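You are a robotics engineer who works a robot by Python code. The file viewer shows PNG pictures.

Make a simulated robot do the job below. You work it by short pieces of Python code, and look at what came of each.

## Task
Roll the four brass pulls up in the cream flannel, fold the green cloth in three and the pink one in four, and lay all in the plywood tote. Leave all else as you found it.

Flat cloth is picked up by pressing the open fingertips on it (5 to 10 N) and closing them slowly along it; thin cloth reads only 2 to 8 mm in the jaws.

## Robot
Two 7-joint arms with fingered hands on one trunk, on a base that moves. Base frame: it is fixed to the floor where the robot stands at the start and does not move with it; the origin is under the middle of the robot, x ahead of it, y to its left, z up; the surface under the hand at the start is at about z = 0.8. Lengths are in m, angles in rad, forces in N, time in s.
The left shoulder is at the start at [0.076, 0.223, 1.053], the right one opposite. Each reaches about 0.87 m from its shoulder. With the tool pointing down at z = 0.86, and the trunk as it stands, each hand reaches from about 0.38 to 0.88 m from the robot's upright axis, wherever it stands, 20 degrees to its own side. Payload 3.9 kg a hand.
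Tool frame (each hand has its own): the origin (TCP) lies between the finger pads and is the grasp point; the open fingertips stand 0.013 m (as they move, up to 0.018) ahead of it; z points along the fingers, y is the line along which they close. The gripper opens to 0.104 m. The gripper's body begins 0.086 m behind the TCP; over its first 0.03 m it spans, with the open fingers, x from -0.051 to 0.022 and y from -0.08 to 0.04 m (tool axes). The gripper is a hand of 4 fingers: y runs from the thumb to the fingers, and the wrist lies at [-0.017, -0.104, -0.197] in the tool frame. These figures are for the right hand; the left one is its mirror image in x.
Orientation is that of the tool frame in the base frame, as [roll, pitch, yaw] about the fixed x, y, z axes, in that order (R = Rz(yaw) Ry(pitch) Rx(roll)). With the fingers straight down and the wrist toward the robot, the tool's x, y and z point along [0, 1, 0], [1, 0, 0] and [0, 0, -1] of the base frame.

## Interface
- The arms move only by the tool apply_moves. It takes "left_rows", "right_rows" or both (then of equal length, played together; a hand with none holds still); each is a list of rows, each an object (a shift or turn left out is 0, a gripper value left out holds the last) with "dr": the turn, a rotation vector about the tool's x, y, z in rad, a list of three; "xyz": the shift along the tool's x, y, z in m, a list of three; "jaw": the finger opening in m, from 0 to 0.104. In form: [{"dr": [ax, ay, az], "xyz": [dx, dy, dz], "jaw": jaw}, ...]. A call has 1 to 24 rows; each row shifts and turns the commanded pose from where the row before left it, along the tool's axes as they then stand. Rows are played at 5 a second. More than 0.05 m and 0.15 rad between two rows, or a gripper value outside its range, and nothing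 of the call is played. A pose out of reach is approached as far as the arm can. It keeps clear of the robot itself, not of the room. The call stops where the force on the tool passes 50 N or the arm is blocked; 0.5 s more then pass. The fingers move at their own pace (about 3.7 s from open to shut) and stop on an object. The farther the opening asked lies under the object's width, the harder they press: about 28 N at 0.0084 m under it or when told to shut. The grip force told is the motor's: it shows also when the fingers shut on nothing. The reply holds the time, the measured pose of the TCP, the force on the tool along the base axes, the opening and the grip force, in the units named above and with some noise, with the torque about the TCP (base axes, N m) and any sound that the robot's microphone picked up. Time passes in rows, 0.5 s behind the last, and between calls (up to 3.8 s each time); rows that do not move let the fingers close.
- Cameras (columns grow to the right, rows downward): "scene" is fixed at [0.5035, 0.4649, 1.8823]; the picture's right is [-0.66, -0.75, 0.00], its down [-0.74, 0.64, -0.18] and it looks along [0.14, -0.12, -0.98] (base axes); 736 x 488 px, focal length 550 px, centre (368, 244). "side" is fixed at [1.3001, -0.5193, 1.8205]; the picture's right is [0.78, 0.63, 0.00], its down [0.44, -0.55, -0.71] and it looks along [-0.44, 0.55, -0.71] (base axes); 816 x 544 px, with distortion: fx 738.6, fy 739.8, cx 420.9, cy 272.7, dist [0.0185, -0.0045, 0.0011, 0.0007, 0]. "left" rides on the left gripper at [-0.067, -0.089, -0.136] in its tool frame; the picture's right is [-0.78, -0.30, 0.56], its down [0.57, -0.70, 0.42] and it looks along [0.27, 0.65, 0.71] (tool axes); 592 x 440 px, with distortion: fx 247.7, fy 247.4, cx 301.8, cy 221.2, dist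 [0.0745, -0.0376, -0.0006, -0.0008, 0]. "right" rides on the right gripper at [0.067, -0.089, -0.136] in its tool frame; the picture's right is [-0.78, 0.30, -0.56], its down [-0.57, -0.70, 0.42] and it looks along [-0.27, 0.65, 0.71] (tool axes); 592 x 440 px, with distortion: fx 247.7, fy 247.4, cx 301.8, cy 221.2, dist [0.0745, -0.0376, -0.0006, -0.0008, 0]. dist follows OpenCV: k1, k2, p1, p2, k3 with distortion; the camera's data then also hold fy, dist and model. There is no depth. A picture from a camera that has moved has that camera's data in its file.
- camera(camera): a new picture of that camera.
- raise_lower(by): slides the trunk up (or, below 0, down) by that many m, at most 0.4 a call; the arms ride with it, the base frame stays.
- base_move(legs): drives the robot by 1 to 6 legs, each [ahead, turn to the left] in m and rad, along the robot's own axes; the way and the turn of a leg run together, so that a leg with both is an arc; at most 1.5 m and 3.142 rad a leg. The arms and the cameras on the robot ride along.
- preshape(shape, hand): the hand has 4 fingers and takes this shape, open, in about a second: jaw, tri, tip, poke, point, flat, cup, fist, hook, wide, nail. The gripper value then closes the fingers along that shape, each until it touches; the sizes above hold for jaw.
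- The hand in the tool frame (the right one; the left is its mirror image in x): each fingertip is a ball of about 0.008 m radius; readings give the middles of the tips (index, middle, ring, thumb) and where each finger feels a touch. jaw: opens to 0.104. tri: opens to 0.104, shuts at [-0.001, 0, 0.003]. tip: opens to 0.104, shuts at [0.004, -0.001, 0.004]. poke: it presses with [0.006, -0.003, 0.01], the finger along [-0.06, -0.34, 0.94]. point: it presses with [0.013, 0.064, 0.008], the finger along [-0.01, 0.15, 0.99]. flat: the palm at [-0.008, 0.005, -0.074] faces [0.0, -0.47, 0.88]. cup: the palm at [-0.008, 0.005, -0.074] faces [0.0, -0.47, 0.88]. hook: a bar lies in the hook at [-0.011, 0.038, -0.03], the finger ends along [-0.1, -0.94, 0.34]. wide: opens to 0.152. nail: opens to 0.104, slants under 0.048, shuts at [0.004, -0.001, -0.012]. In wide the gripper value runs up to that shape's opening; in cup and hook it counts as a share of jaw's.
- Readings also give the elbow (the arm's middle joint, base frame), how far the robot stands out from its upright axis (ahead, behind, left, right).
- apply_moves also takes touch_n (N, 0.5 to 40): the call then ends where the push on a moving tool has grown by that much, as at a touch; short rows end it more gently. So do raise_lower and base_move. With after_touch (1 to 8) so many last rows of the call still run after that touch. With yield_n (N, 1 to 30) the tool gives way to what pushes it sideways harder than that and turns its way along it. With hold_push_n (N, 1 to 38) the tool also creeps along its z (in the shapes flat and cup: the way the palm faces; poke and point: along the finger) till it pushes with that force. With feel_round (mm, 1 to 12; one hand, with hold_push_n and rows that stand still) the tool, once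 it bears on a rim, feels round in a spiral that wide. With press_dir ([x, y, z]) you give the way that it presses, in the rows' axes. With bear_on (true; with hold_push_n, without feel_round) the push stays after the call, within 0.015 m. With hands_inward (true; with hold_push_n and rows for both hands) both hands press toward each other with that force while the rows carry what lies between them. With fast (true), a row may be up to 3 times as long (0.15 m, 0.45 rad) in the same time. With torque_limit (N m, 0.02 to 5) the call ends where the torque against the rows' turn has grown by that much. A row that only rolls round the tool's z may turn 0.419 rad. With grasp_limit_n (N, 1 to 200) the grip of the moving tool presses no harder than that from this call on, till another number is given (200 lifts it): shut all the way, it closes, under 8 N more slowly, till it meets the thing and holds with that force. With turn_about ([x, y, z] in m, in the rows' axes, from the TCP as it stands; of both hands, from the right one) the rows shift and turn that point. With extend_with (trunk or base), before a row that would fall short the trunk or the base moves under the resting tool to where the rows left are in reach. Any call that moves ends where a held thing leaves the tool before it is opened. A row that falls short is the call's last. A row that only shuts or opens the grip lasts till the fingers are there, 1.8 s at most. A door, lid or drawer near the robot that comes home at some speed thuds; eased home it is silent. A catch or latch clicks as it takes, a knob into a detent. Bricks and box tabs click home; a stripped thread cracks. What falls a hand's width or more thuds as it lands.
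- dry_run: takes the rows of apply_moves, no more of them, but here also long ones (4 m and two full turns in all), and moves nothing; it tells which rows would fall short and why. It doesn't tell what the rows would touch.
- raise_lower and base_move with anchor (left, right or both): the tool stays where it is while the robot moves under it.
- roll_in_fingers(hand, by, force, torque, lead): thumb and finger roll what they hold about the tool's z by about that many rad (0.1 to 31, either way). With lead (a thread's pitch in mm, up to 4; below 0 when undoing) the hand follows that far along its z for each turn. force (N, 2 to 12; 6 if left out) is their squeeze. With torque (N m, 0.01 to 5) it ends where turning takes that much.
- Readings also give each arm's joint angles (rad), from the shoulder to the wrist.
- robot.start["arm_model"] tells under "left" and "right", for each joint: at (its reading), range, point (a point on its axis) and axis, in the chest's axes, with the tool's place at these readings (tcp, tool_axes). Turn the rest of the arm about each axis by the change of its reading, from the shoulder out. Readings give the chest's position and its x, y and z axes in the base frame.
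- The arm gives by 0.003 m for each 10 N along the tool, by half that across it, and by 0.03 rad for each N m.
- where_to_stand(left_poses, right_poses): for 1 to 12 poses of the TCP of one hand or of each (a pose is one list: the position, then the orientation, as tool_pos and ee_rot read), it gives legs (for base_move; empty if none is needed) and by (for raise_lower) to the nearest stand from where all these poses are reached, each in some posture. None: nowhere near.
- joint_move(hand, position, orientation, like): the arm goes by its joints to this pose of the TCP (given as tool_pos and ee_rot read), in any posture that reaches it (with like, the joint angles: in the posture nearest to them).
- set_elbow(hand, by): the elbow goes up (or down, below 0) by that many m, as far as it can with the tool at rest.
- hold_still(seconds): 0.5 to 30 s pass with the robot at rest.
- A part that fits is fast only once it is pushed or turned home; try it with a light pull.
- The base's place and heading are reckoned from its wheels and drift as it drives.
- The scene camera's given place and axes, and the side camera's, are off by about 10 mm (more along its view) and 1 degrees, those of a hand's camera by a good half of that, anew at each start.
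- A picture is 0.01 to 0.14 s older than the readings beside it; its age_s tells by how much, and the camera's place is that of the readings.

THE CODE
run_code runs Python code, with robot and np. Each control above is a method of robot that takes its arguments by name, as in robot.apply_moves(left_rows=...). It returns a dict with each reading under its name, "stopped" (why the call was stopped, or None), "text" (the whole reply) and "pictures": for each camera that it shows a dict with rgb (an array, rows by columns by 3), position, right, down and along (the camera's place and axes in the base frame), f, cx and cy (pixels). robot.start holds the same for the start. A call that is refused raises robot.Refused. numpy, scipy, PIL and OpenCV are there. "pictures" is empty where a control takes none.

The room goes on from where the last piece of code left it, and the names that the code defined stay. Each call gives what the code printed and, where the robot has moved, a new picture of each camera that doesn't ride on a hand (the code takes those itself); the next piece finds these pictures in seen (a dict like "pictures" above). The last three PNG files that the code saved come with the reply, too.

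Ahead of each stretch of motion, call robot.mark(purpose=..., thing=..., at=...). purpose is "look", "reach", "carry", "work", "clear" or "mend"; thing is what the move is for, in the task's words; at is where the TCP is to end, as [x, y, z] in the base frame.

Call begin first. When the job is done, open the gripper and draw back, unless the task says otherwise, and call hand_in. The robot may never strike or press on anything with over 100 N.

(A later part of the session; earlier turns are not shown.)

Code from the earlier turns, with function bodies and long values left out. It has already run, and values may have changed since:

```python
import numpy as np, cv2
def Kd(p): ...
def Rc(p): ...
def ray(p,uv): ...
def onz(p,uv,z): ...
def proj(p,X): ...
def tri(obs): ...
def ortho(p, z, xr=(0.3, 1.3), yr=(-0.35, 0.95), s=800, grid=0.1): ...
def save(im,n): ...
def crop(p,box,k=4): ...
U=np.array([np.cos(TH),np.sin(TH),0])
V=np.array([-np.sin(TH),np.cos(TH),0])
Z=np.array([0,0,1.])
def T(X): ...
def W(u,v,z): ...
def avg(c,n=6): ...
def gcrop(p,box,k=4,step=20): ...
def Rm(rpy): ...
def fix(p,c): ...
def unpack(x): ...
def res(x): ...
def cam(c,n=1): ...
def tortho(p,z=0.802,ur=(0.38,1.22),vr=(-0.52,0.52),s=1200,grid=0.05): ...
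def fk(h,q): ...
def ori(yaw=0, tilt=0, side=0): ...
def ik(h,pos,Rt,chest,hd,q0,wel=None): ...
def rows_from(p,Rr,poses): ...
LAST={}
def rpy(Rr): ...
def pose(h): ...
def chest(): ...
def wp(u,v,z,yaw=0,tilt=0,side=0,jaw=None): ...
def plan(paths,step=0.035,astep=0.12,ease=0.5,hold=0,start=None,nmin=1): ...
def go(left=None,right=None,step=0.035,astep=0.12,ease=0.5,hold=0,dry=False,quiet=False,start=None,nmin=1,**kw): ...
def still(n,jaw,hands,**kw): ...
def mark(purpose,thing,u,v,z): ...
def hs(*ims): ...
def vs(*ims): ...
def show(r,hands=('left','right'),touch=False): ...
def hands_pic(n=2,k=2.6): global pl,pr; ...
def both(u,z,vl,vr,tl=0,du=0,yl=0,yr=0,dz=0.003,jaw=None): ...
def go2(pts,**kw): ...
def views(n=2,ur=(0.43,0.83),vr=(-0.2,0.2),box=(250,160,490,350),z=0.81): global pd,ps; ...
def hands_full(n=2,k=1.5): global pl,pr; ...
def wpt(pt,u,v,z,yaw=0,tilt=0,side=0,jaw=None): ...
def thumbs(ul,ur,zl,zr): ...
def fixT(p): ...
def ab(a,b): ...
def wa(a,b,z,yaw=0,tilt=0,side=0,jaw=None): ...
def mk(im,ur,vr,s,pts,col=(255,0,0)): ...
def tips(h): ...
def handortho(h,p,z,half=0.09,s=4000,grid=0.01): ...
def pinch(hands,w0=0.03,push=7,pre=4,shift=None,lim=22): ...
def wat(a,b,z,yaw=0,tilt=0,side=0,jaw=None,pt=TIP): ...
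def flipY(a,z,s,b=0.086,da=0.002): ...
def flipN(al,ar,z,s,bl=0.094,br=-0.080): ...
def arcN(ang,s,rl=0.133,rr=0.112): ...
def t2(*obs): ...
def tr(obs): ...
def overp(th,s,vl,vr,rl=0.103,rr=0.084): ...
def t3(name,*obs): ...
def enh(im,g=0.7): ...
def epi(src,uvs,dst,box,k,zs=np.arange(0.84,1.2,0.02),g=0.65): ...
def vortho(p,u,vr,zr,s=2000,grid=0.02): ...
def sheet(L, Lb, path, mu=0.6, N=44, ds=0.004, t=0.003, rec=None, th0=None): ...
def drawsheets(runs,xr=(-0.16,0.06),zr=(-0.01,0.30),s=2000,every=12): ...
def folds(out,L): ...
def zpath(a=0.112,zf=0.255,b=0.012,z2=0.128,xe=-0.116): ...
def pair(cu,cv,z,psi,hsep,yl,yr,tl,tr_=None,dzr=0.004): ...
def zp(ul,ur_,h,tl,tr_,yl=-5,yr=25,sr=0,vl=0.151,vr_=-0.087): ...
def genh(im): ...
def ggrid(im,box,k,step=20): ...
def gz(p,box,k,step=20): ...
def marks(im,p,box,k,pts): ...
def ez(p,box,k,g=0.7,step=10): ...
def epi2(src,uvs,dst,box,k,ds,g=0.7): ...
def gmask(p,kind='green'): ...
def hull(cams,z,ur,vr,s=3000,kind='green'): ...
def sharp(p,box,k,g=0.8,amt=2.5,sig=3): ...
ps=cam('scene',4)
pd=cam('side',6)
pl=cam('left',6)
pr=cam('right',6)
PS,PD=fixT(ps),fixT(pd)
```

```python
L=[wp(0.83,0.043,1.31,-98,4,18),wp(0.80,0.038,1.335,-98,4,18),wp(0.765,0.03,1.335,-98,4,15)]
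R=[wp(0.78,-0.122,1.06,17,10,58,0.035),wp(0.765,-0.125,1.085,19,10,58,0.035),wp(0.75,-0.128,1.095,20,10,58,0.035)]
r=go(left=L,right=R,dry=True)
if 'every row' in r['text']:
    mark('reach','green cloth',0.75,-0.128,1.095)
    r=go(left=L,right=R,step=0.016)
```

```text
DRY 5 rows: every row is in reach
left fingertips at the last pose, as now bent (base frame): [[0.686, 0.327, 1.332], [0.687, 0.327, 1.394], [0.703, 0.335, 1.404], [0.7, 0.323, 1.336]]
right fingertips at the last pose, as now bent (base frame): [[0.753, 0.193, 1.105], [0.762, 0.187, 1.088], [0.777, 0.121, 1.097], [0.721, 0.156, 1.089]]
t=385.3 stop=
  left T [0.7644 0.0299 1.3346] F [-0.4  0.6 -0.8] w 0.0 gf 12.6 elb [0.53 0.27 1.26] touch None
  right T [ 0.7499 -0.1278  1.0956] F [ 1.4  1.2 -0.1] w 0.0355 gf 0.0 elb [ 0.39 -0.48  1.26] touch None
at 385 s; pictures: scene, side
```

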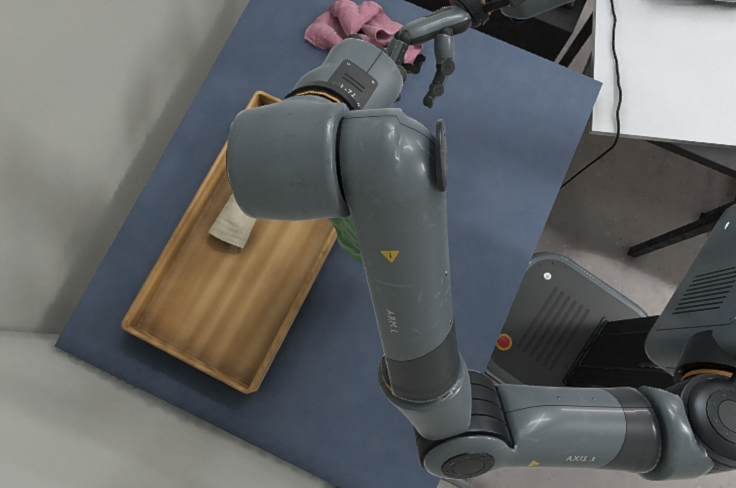

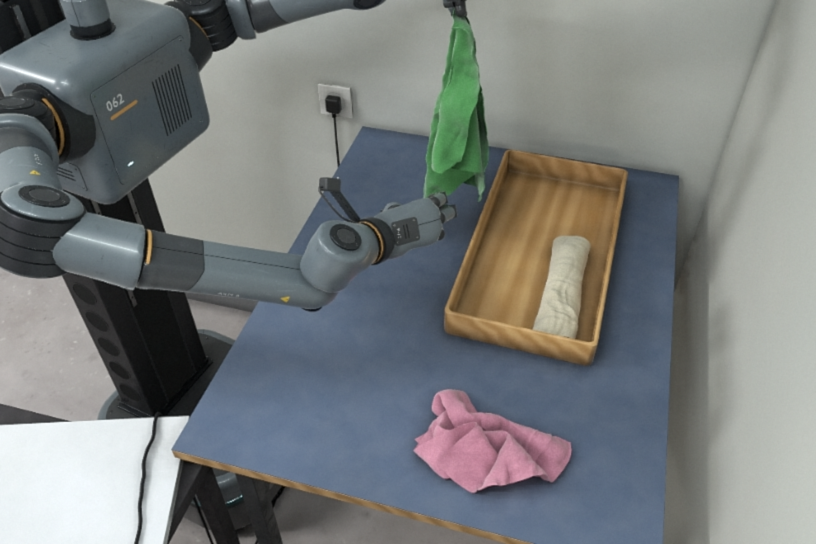

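```python
ps=cam('scene',2); pd=cam('side',3); pl=cam('left',3); pr=cam('right',3); PS,PD=fixT(ps),fixT(pd)
save(hs(sharp(pd,(390,0,530,280),3.3,amt=1.2),sharp(pr,(0,0,400,400),2.31,amt=1.2)),'a.png')
save(ez(pl,(200,200,592,440),3,0.7,20),'b.png')
```

```text
at 388 s; pictures: a.png, b.png
```

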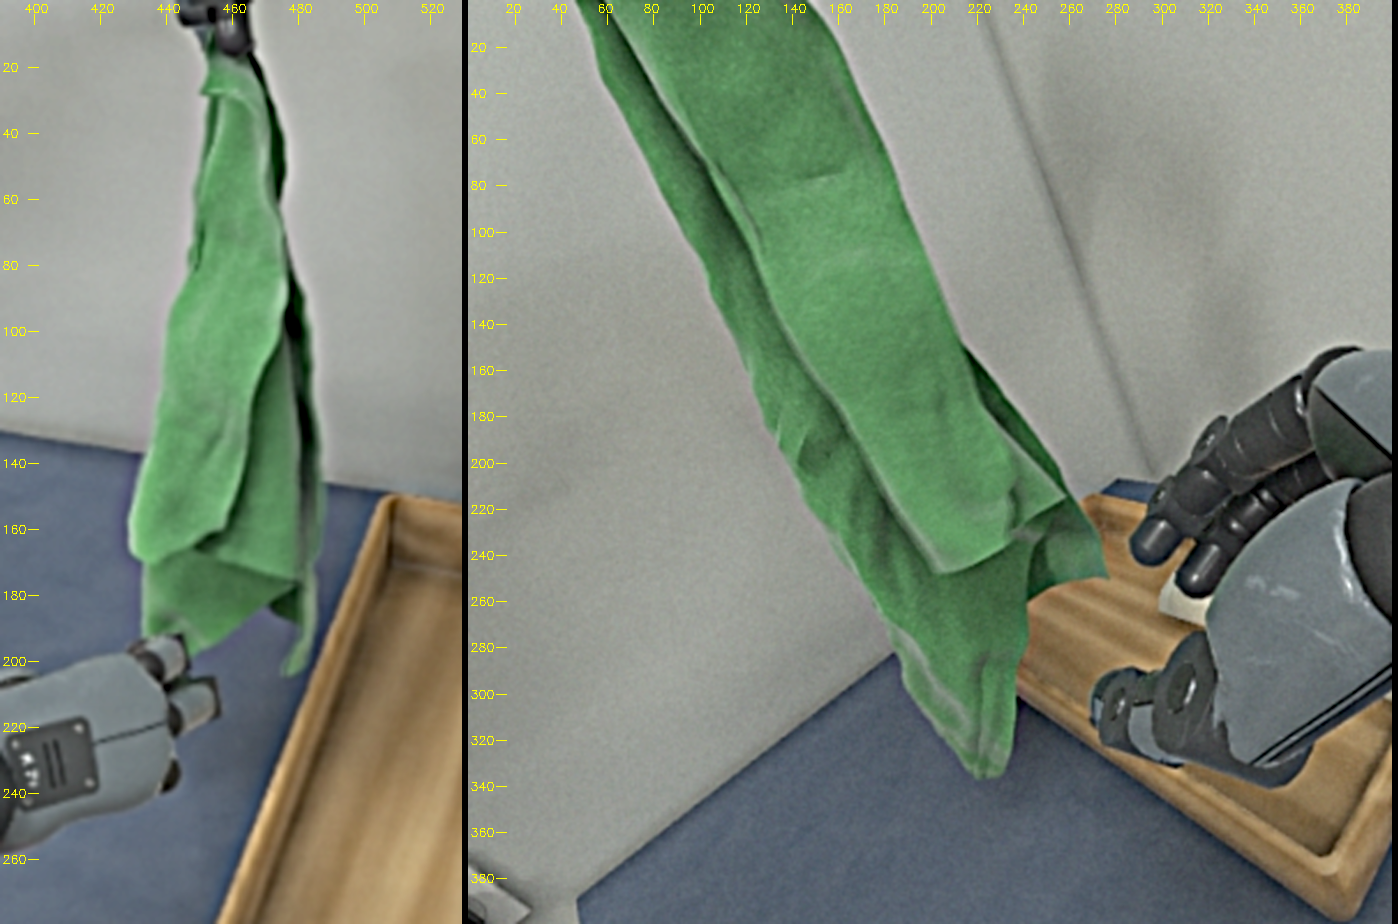

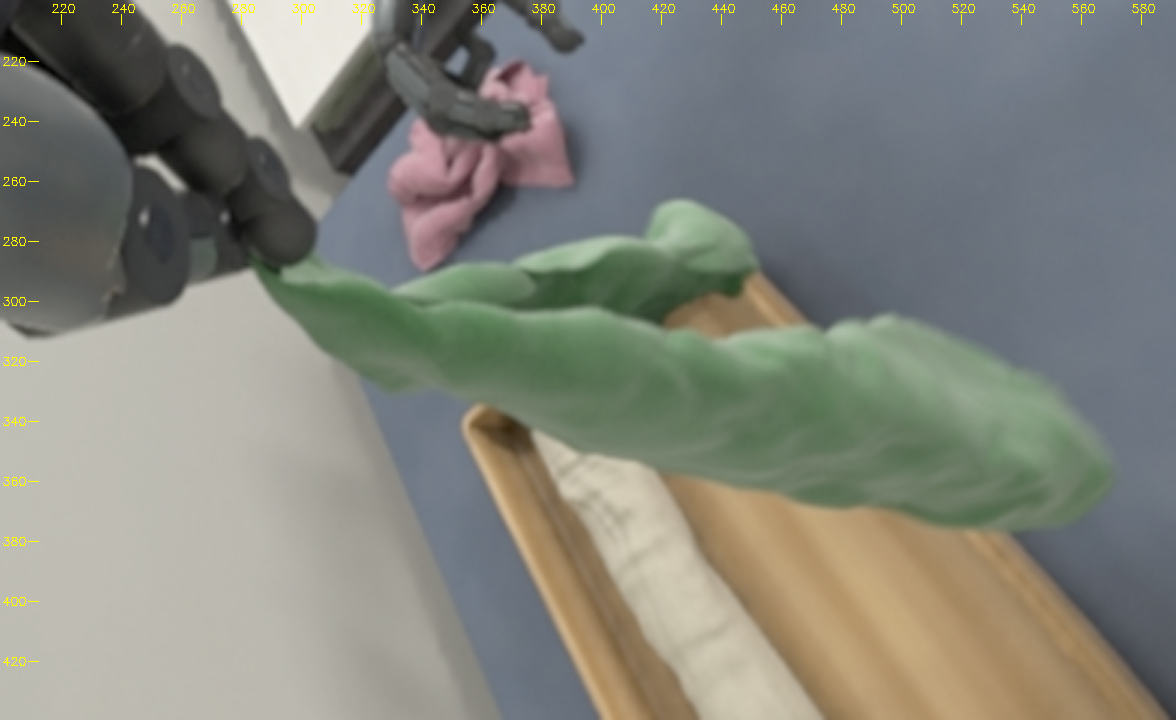

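```python
pd=cam('side',6); pl=cam('left',6); pr=cam('right',6); PD=fixT(pd)
save(hs(sharp(pd,(420,90,500,215),7,amt=1.5),sharp(pr,(180,130,290,280),5.83,amt=1.5)),'a.png')
t3('cornerTR',(pr,(258,215)),(PD,(480,175)))
t3('cornerBL',(pr,(276,249)),(PD,(476,204)))
t3('notch',(pr,(237,226)),(PD,(449,165)))
t3('lobe1',(pr,(234,233)),(PD,(457,160)))
t3('flute',(pr,(206,247)),(PD,(435,170)))
```

```text
cornerTR [0.8179 0.0144 1.067 ] [0.0031 0.0031]
cornerBL [0.8167 0.0064 1.0119] [0.0044 0.0044]
notch [ 0.7714 -0.0144  1.0916] [0.0025 0.0025]
lobe1 [0.7771 0.022  1.0727] [0.0063 0.0063]
flute [ 0.7421 -0.0021  1.0775] [0.0067 0.0067]
at 390 s; pictures: a.png
```

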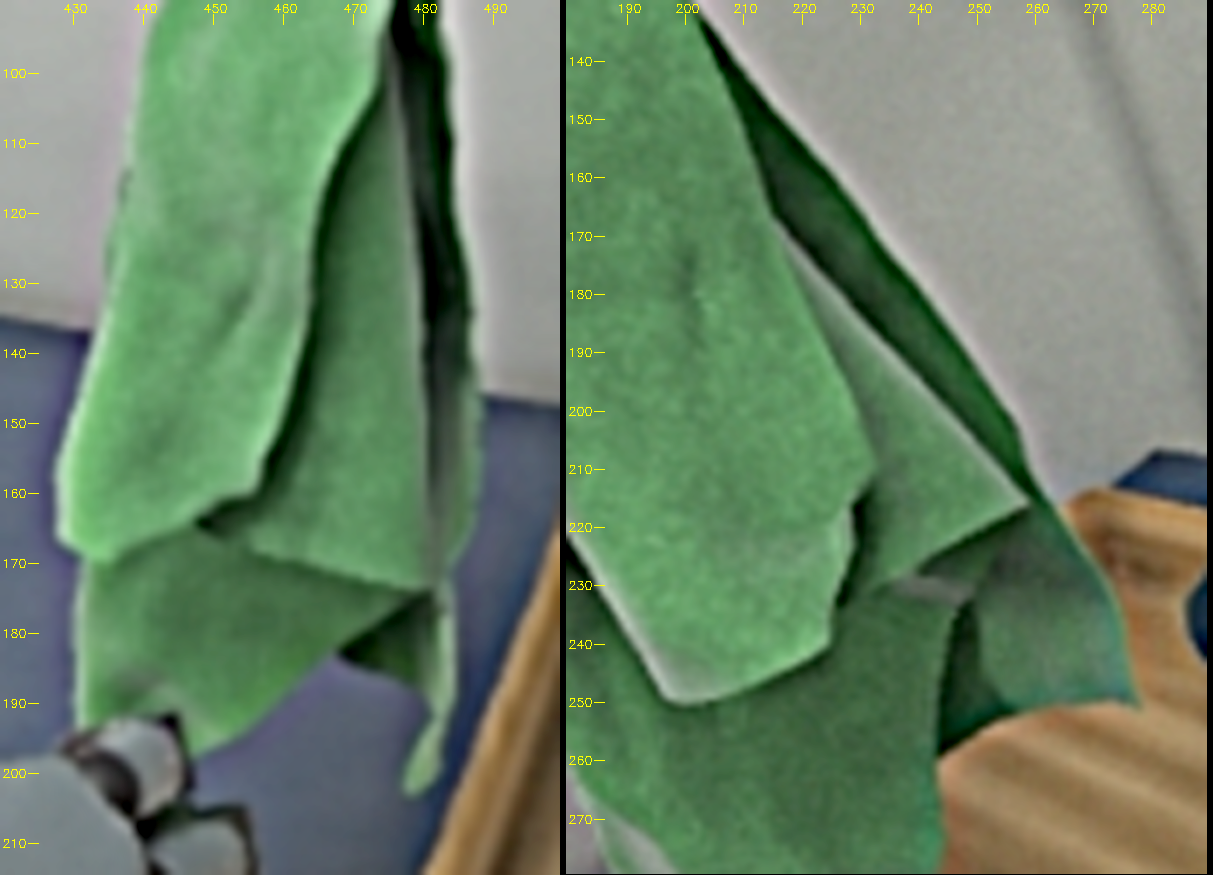

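```python
pd=cam('side',6); pl=cam('left',6); pr=cam('right',6); PD=fixT(pd)
uvs=[(231,210),(227,217),(224,242),(210,248),(198,250),(258,216),(215,167)]
ds=np.arange(0.2,0.36,0.02)
save(hs(epi2(pr,uvs,PD,(420,100,500,190),9,ds),epi2(pr,uvs,pl,(380,250,470,340),9,ds)),'a.png')
save(hs(ez(pr,(170,150,275,275),6.5,0.8),sharp(pl,(320,250,470,335),6.5,amt=1.2)),'b.png')
print(T(pr['position']),T(pl['position']))
```

```text
[ 0.6782 -0.2424  1.2007] [0.6745 0.1367 1.436 ]
at 390 s; pictures: a.png, b.png
```

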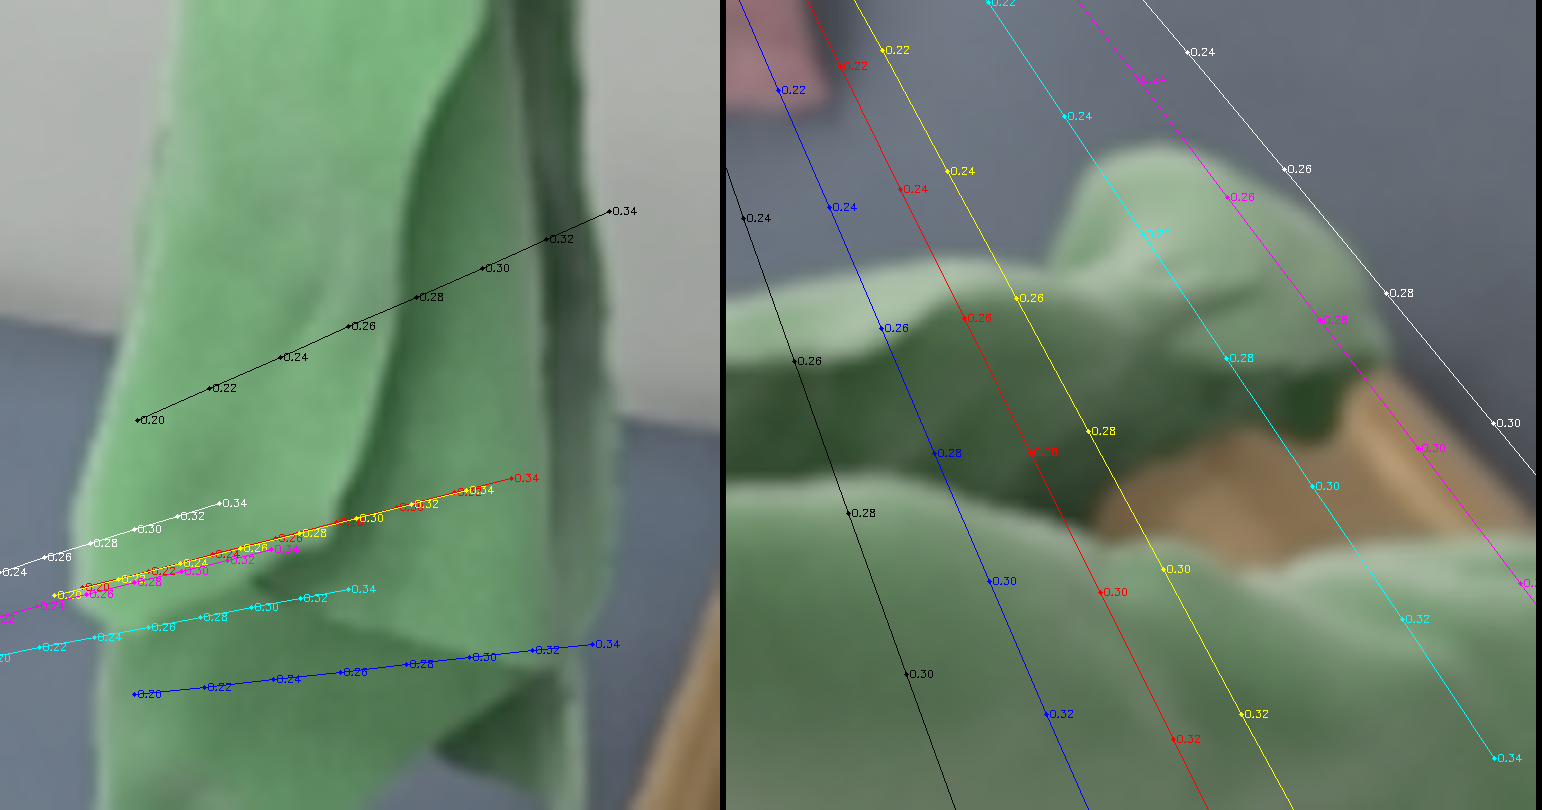

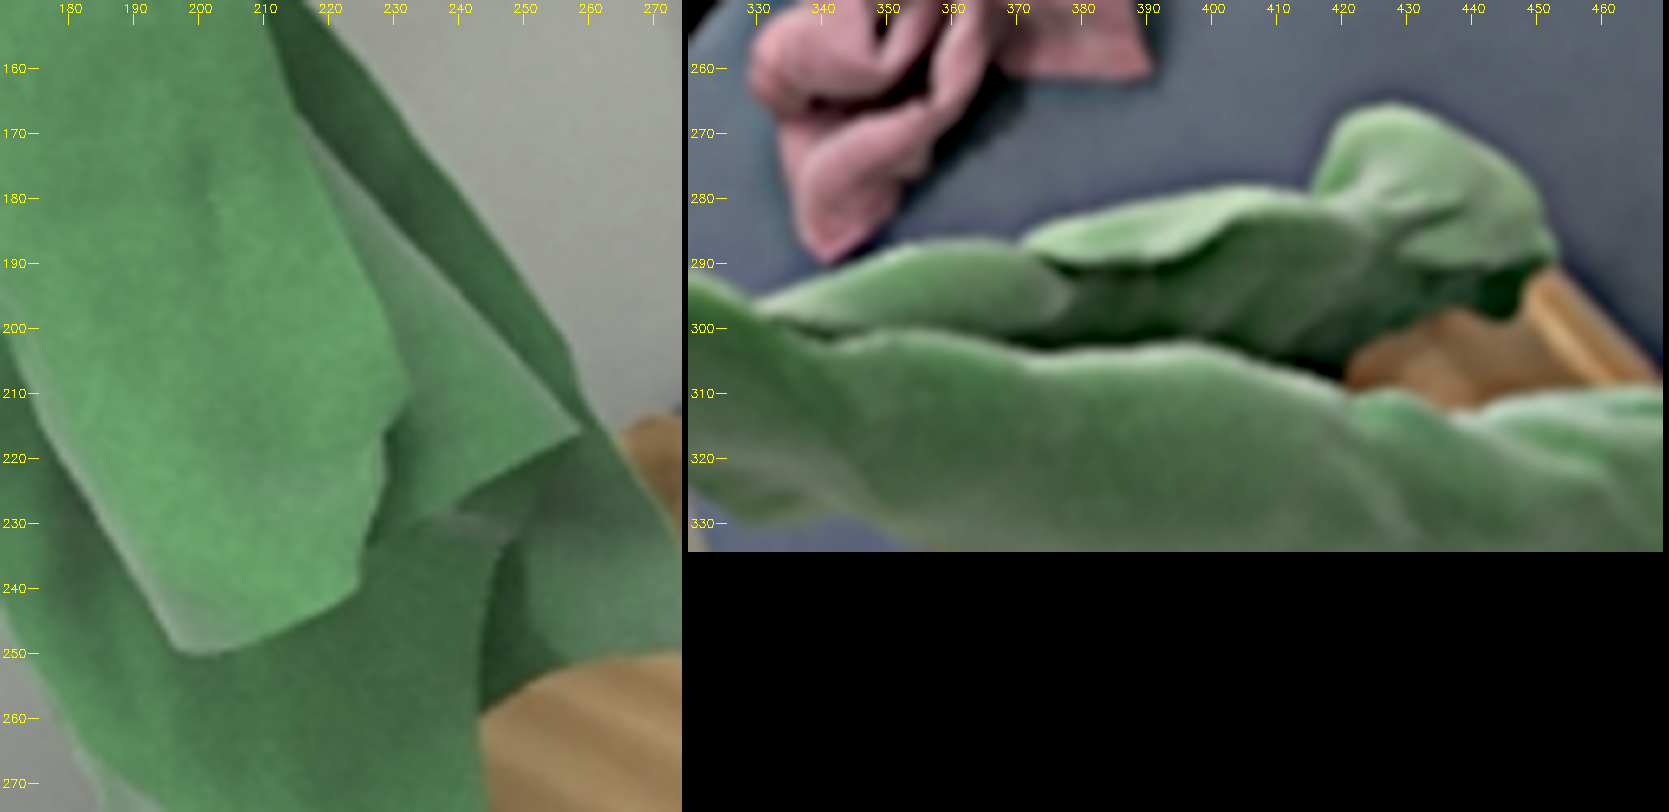

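```python
def along(p,uv,d):
    v=ray(p,uv); return T(p['position']+v/np.linalg.norm(v)*d)
for uv,d in [((198,250),0.28),((210,248),0.254),((224,242),0.247),((228,222),0.26),((231,210),0.27),((231,210),0.29),((215,167),0.275),((237,229),0.29),((258,216),0.32)]:
    print(uv,d,along(pr,uv,d))
t3('near fold',(pr,(198,249)),(pl,(452,287)))
t3('bulge',(pr,(224,241)),(pl,(424,266)))
t3('bulge side',(PD,(434,170)),(pl,(426,266)))
t3('fold side',(PD,(428,160)),(pl,(452,287)))
t3('side corner',(PD,(456,160)),(pr,(231,210)))
ur,vr=(0.70,0.86),(-0.07,0.09)
ims=[hull([pl,pr,PD],z,ur,vr,3000) for z in (1.16,1.12,1.095)]
save(hs(*ims),'a.png')
```

```text
(198, 250) 0.28 [0.7323 0.0058 1.0828]
(210, 248) 0.254 [ 0.7362 -0.0212  1.0901]
(224, 242) 0.247 [ 0.747  -0.0316  1.0919]
(228, 222) 0.26 [ 0.7647 -0.0186  1.1005]
(231, 210) 0.27 [ 0.7771 -0.0098  1.1057]
(231, 210) 0.29 [0.7844 0.0074 1.0987]
(215, 167) 0.275 [0.7893 0.0036 1.148 ]
(237, 229) 0.29 [0.7775 0.0011 1.0784]
(258, 216) 0.32 [0.8157 0.0148 1.069 ]
near fold [0.7355 0.0095 1.0822] [0.0019 0.0019]
bulge [ 0.7451 -0.0301  1.0914] [0.0028 0.0028]
bulge side [ 0.7449 -0.0278  1.0884] [0.0041 0.0041]
fold side [0.7334 0.0078 1.0818] [0.0043 0.0043]
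side corner [ 0.7799 -0.0057  1.1024] [0.0017 0.0017]
at 390 s; pictures: a.png
```

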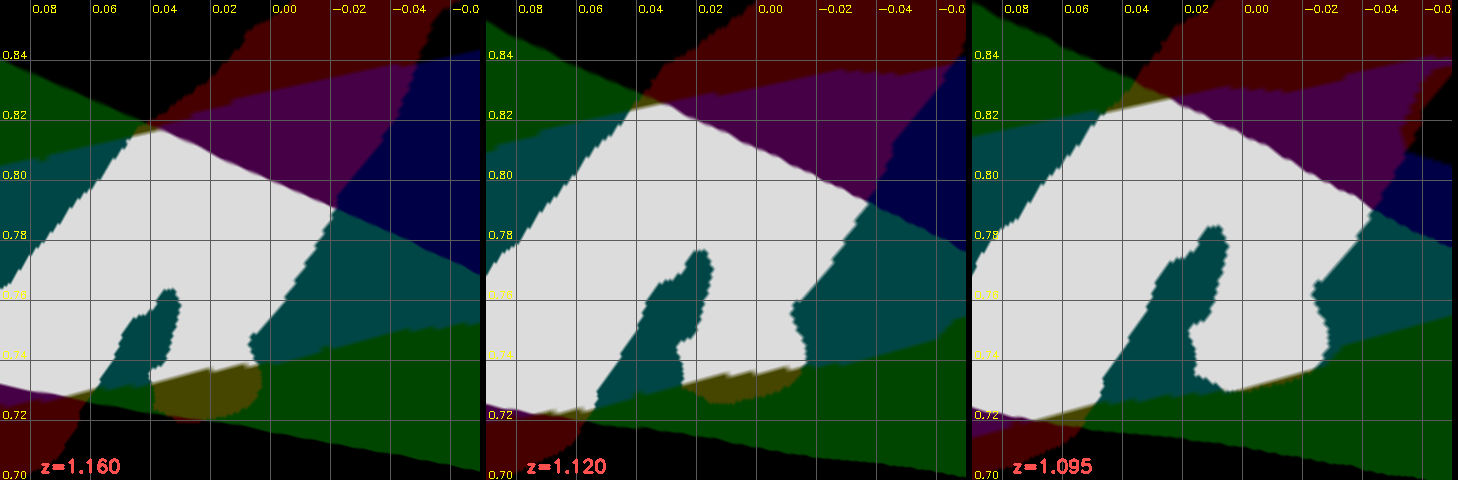

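```python
def oax(zv,yv):
    z_=np.array(zv,float); z_/=np.linalg.norm(z_); y_=np.array(yv,float); y_-=z_*(y_@z_); y_/=np.linalg.norm(y_); x_=np.cross(y_,z_)
    return np.array([U,V,Z]).T@np.array([x_,y_,z_]).T
RG=oax((0.17,0.98,-0.05),(0.66,-0.1,-0.75))
pre=np.array([0.743,-0.062,1.098])
P=[(W(*pre),RG,0.034)]
r=go(right=P,dry=True)
if 'every row' in r['text']:
    mark('reach','green cloth',0.751,-0.016,1.098)
    r=go(right=P,step=0.02)
    pd=cam('side',4); pl=cam('left',4); pr=cam('right',4); PD=fixT(pd)
    print(tips('right'))
    save(hs(ez(pr,(150,150,360,360),4,0.8,20),ez(pl,(360,200,500,330),6.46)),'a.png')
    save(ez(pd,(400,100,500,220),6),'b.png')
```

```text
DRY 13 rows: every row is in reach
right fingertips at the last pose, as now bent (base frame): [[0.731, 0.238, 1.085], [0.717, 0.234, 1.071], [0.695, 0.17, 1.085], [0.691, 0.229, 1.117]]
t=393.2 stop=
  right T [ 0.7423 -0.0621  1.0971] F [2.2 2.4 0.7] w 0.0352 gf 0.0 elb [ 0.39 -0.49  1.24] touch None
[[ 0.7657 -0.0629  1.0841]
 [ 0.7511 -0.0608  1.0708]
 [ 0.7065 -0.1115  1.0858]
 [ 0.7257 -0.0554  1.1153]]
at 393 s; pictures: scene, side, a.png, b.png
```

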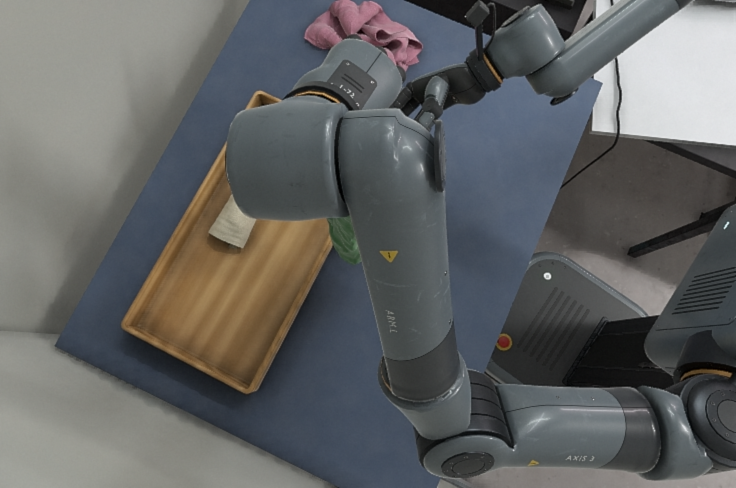

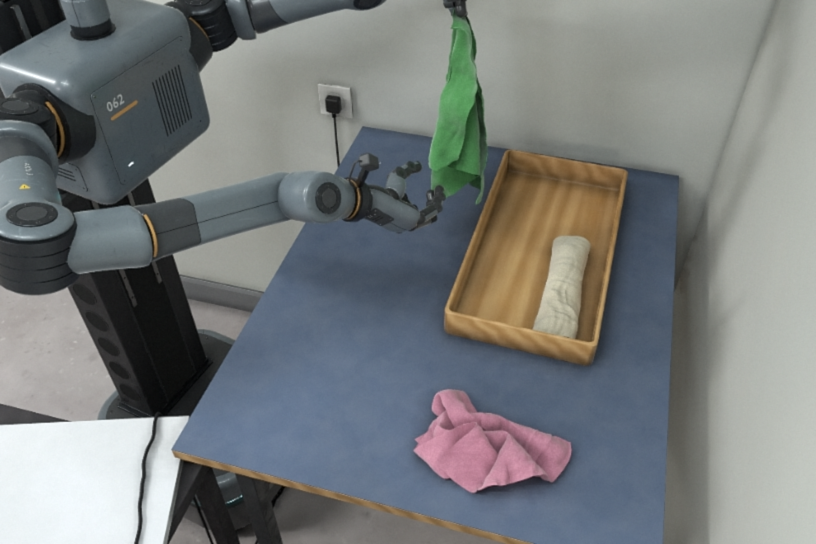

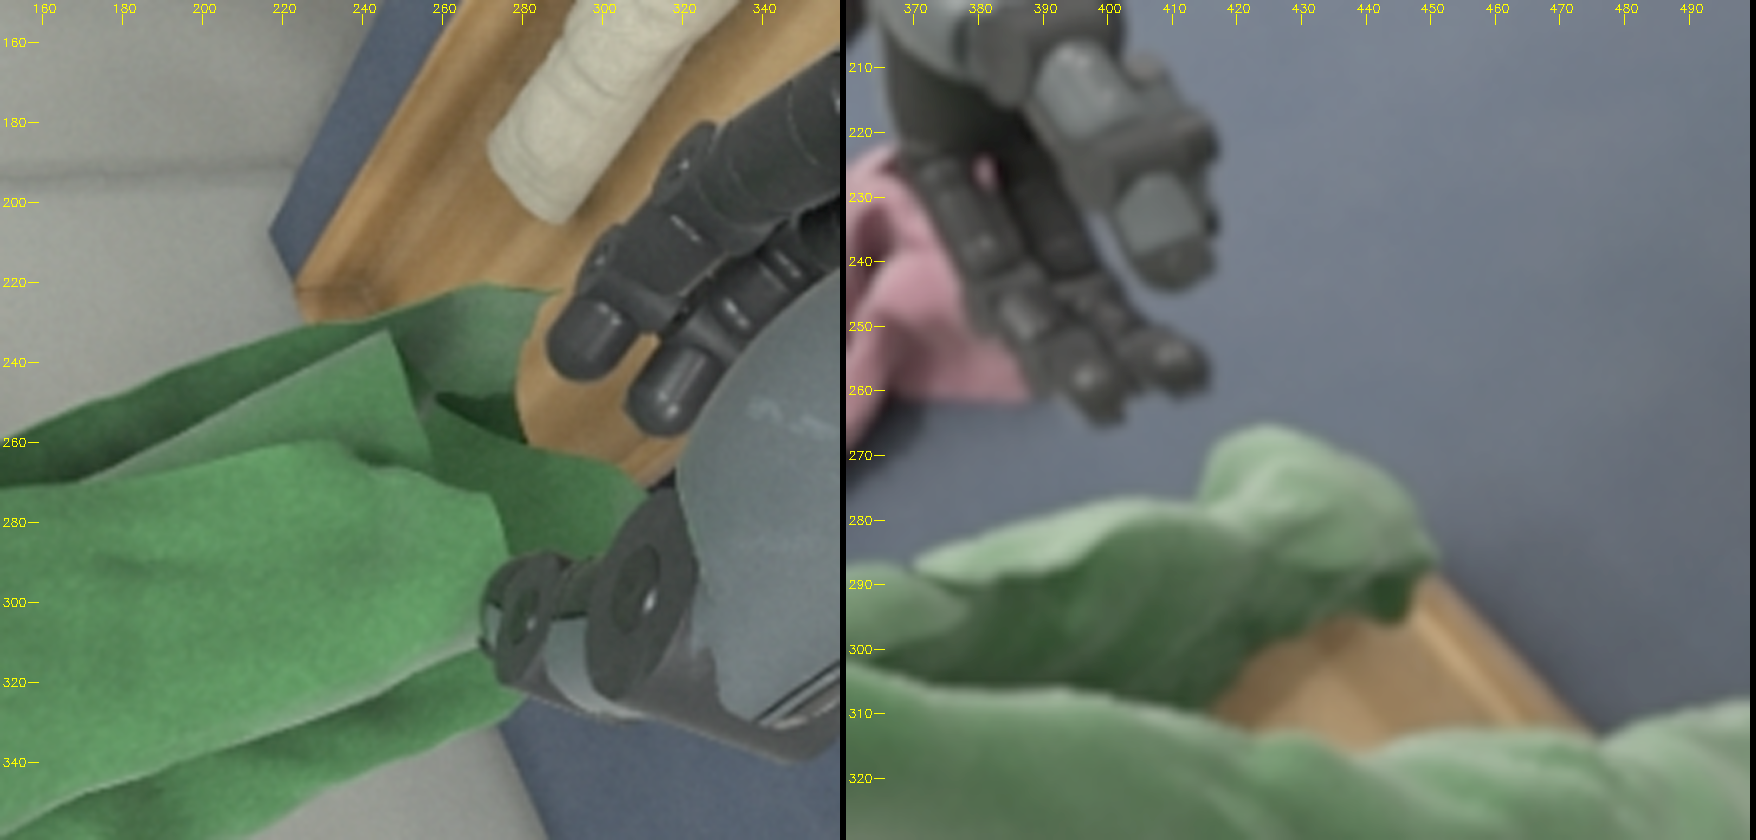

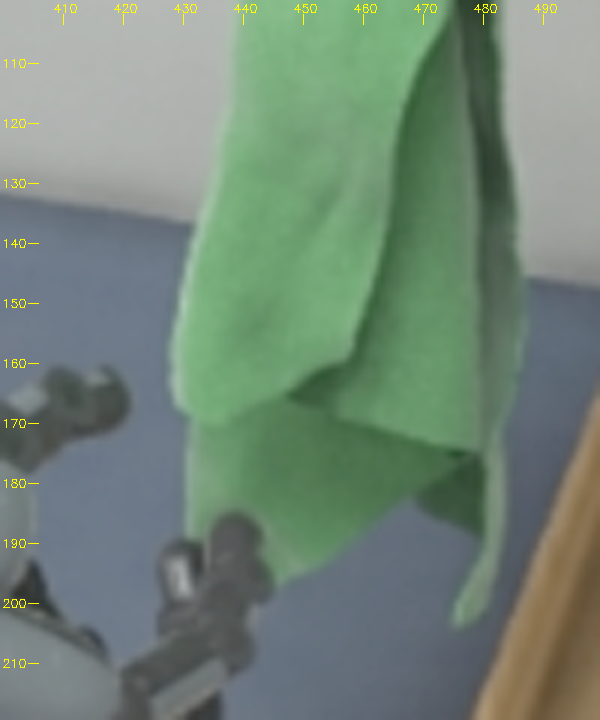

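```python
pd=cam('side',4); pl=cam('left',4); pr=cam('right',4); PD=fixT(pd)
c=t3('corner',(pr,(271.5,273)),(pl,(422,266.5)))
t3('corner',(pr,(271.5,273)),(PD,(436,170)))
t3('corner',(pl,(422,266.5)),(PD,(436,170)))
t3('K',(pr,(232,260)),(PD,(457,159)))
t3('mid',(pr,(248,266)),(PD,(448,163)))
tp=tips('right')
print('tips in left cam',proj(pl,np.array([W(*t) for t in tp])).round(1))
print('tips in right cam',proj(pr,np.array([W(*t) for t in tp])).round(1))
print('tips in side cam',proj(PD,np.array([W(*t) for t in tp])).round(1))
pts={'i':tp[0],'m':tp[1],'t':tp[3],'c':c}
b1=(200,200,340,340); b2=(380,220,470,310); b3=(405,135,475,205)
save(hs(marks(ez(pr,b1,4.5,0.8),pr,b1,4.5,pts),marks(ez(pl,b2,7),pl,b2,7,pts),marks(ez(pd,b3,9),PD,b3,9,pts)),'a.png')
```

```text
corner [ 0.7486 -0.0307  1.0926] [0.004 0.004]
corner [ 0.753  -0.0296  1.0921] [0.0004 0.0004]
corner [ 0.7489 -0.0298  1.0906] [0.004 0.004]
K [ 0.7818 -0.0057  1.1044] [0.0013 0.0013]
mid [ 0.7692 -0.0148  1.0992] [0.0006 0.0006]
tips in left cam [[399.3 261.4]
 [411.7 257.7]
 [406.2 213.7]
 [411.2 240.1]]
tips in right cam [[293.2 235.2]
 [313.2 249.7]
 [388.  280.1]
 [279.7 303.6]]
tips in side cam [[438.1 187.1]
 [429.6 191.3]
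 [393.9 198.1]
 [415.5 164.5]]
at 393 s; pictures: a.png
```

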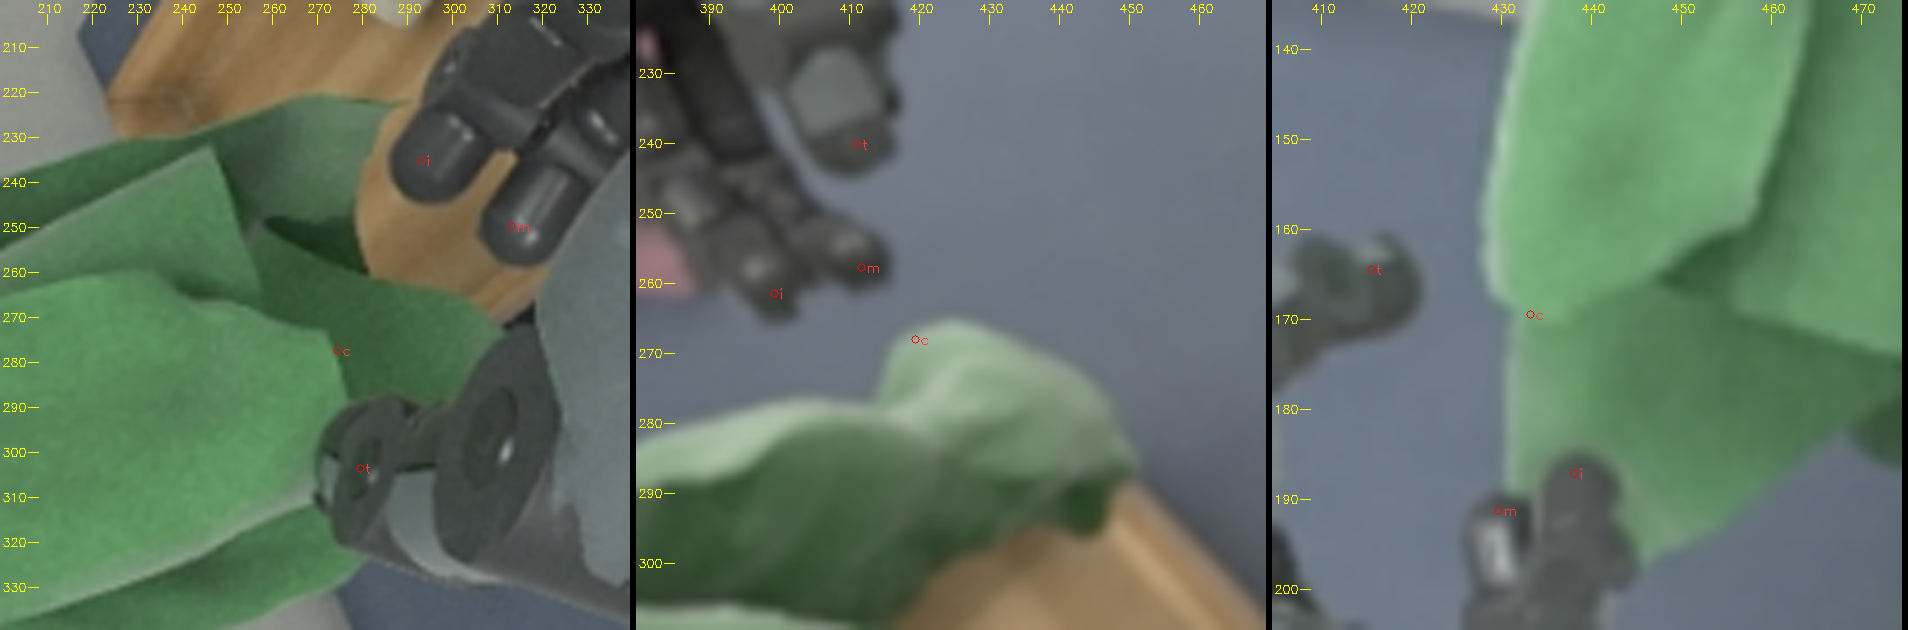

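```python
mark('reach','green cloth',0.751,-0.014,1.097)
r=go(right=[(W(0.747,-0.04,1.096),RG,0.038),(W(0.751,-0.014,1.097),RG,0.038)],step=0.012)
pl0=cam('left',1); pr0=cam('right',1)
r=robot.apply_moves(right_rows=[{'jaw':0.024},{'jaw':0.014},{'jaw':0.0},{'jaw':0.0},{'jaw':0.0}],grasp_limit_n=16); show(r,('right',))
pd=cam('side',3); pl=cam('left',3); pr=cam('right',3); PD=fixT(pd)
save(hs(ez(pr0,(200,180,360,340),4,0.8,20),ez(pr,(200,180,360,340),4,0.8,20)),'a.png')
save(hs(ez(pl0,(380,220,480,320),6),ez(pl,(380,220,480,320),6),ez(pd,(405,120,490,205),7.06)),'b.png')
```

```text
t=394.7 stop=
  right T [ 0.7516 -0.0136  1.0976] F [1.9 2.4 0.8] w 0.0381 gf 0.0 elb [ 0.41 -0.46  1.19] touch None
t=397.2 stop=
  right T [ 0.7517 -0.0139  1.0974] F [2.  2.1 0.7] w 0.0078 gf 16.0 elb [ 0.41 -0.46  1.19] touch None
at 398 s; pictures: scene, side, a.png, b.png
```

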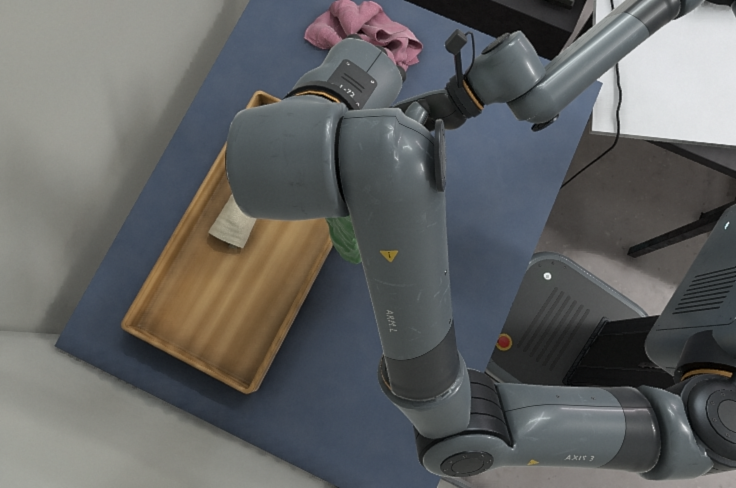

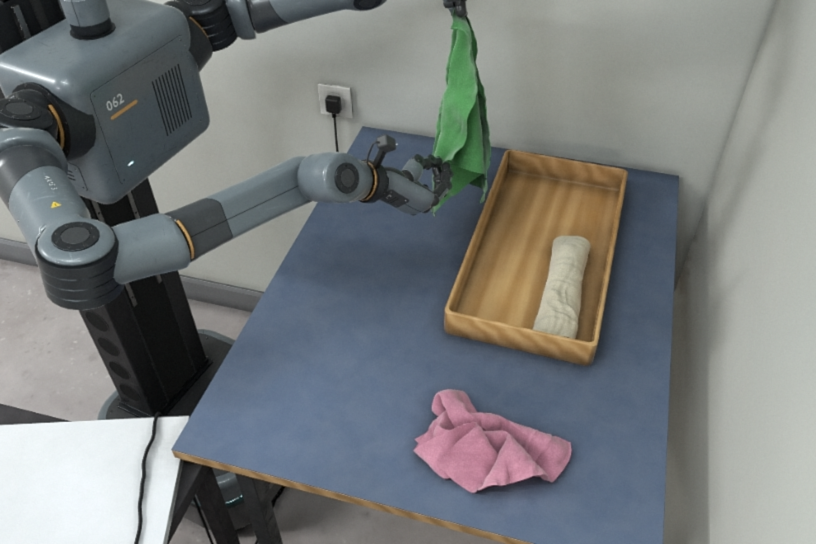

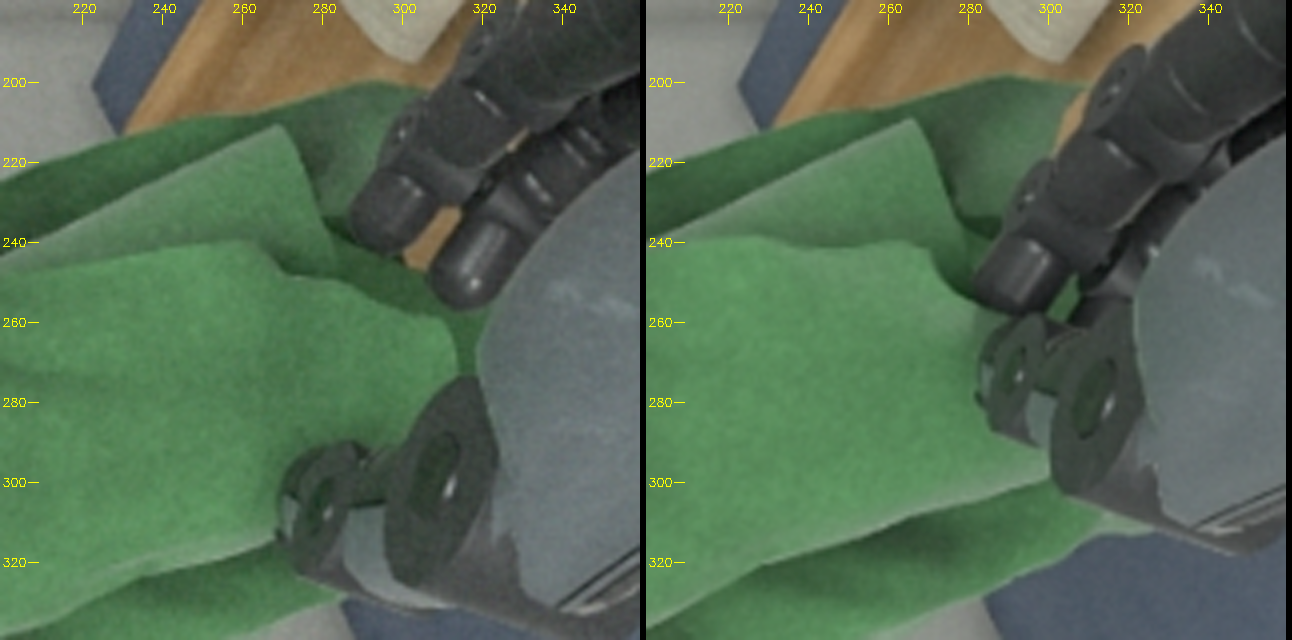

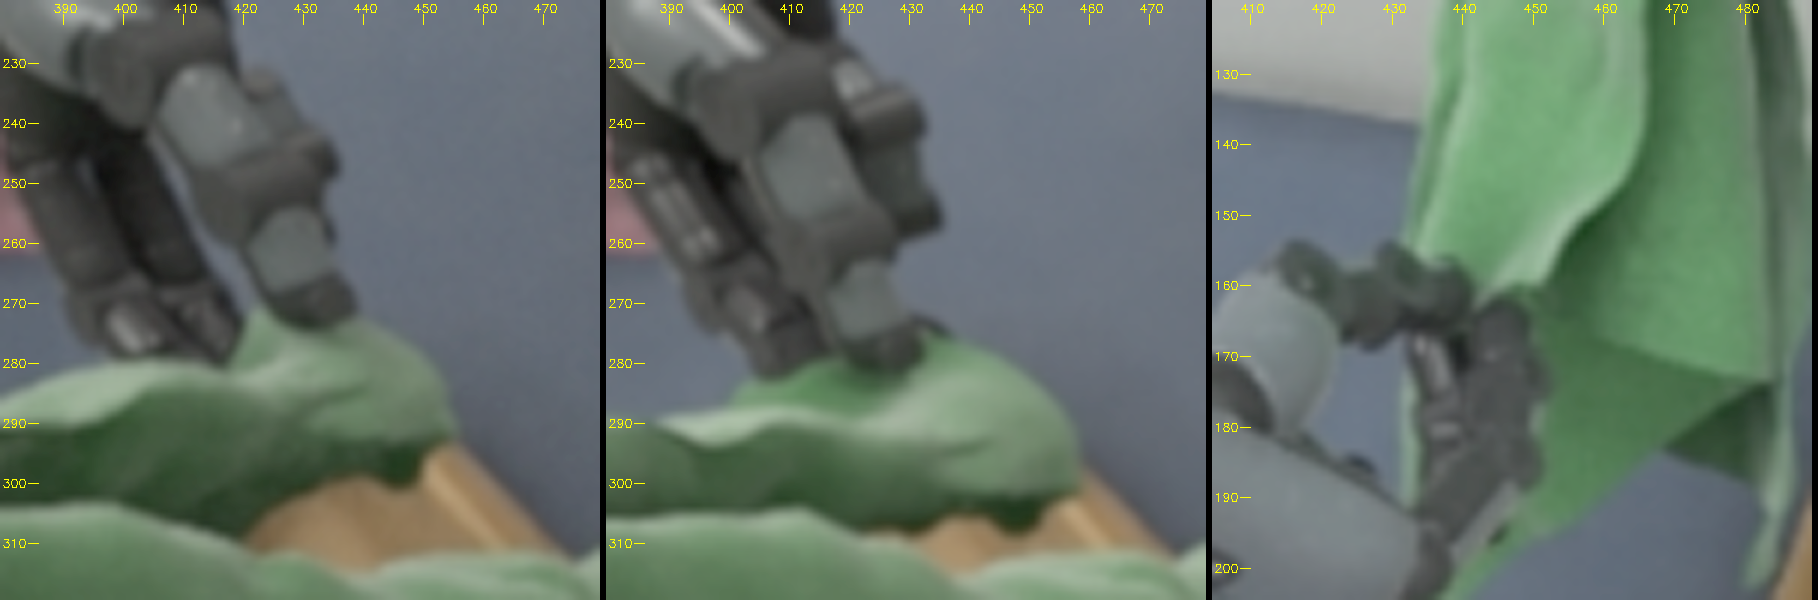

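```python
mark('mend','green cloth',0.76,-0.065,1.13)
RG2=oax((0.15,0.95,-0.25),(0.8,-0.2,-0.55))
r=go(left=[wp(0.77,0.04,1.33,-80,4,8)],right=[(W(0.76,-0.062,1.125),RG2,None)],step=0.015)
pd=cam('side',3); pl=cam('left',3); pr=cam('right',3); PD=fixT(pd)
save(hs(ez(pr,(120,130,380,390),3,0.8,20),ez(pd,(390,0,530,230),3.39)),'a.png')
print(LAST['right_fingertips'])
```

```text
t=399.3 stop=
  left T [0.7699 0.0403 1.3304] F [-0.3  0.1 -0.4] w 0.0 gf 12.9 elb [0.53 0.27 1.26] touch None
  right T [ 0.7596 -0.063   1.1252] F [1.7 2.4 0.1] w 0.0022 gf 15.7 elb [ 0.4  -0.48  1.23] touch None
[[0.0081, 0.0094, 0.0035], [-0.0106, 0.0039, 0.0026], [-0.0305, -0.005, -0.0634], [0.0006, -0.0052, 0.0013]]
at 400 s; pictures: scene, side, a.png
```

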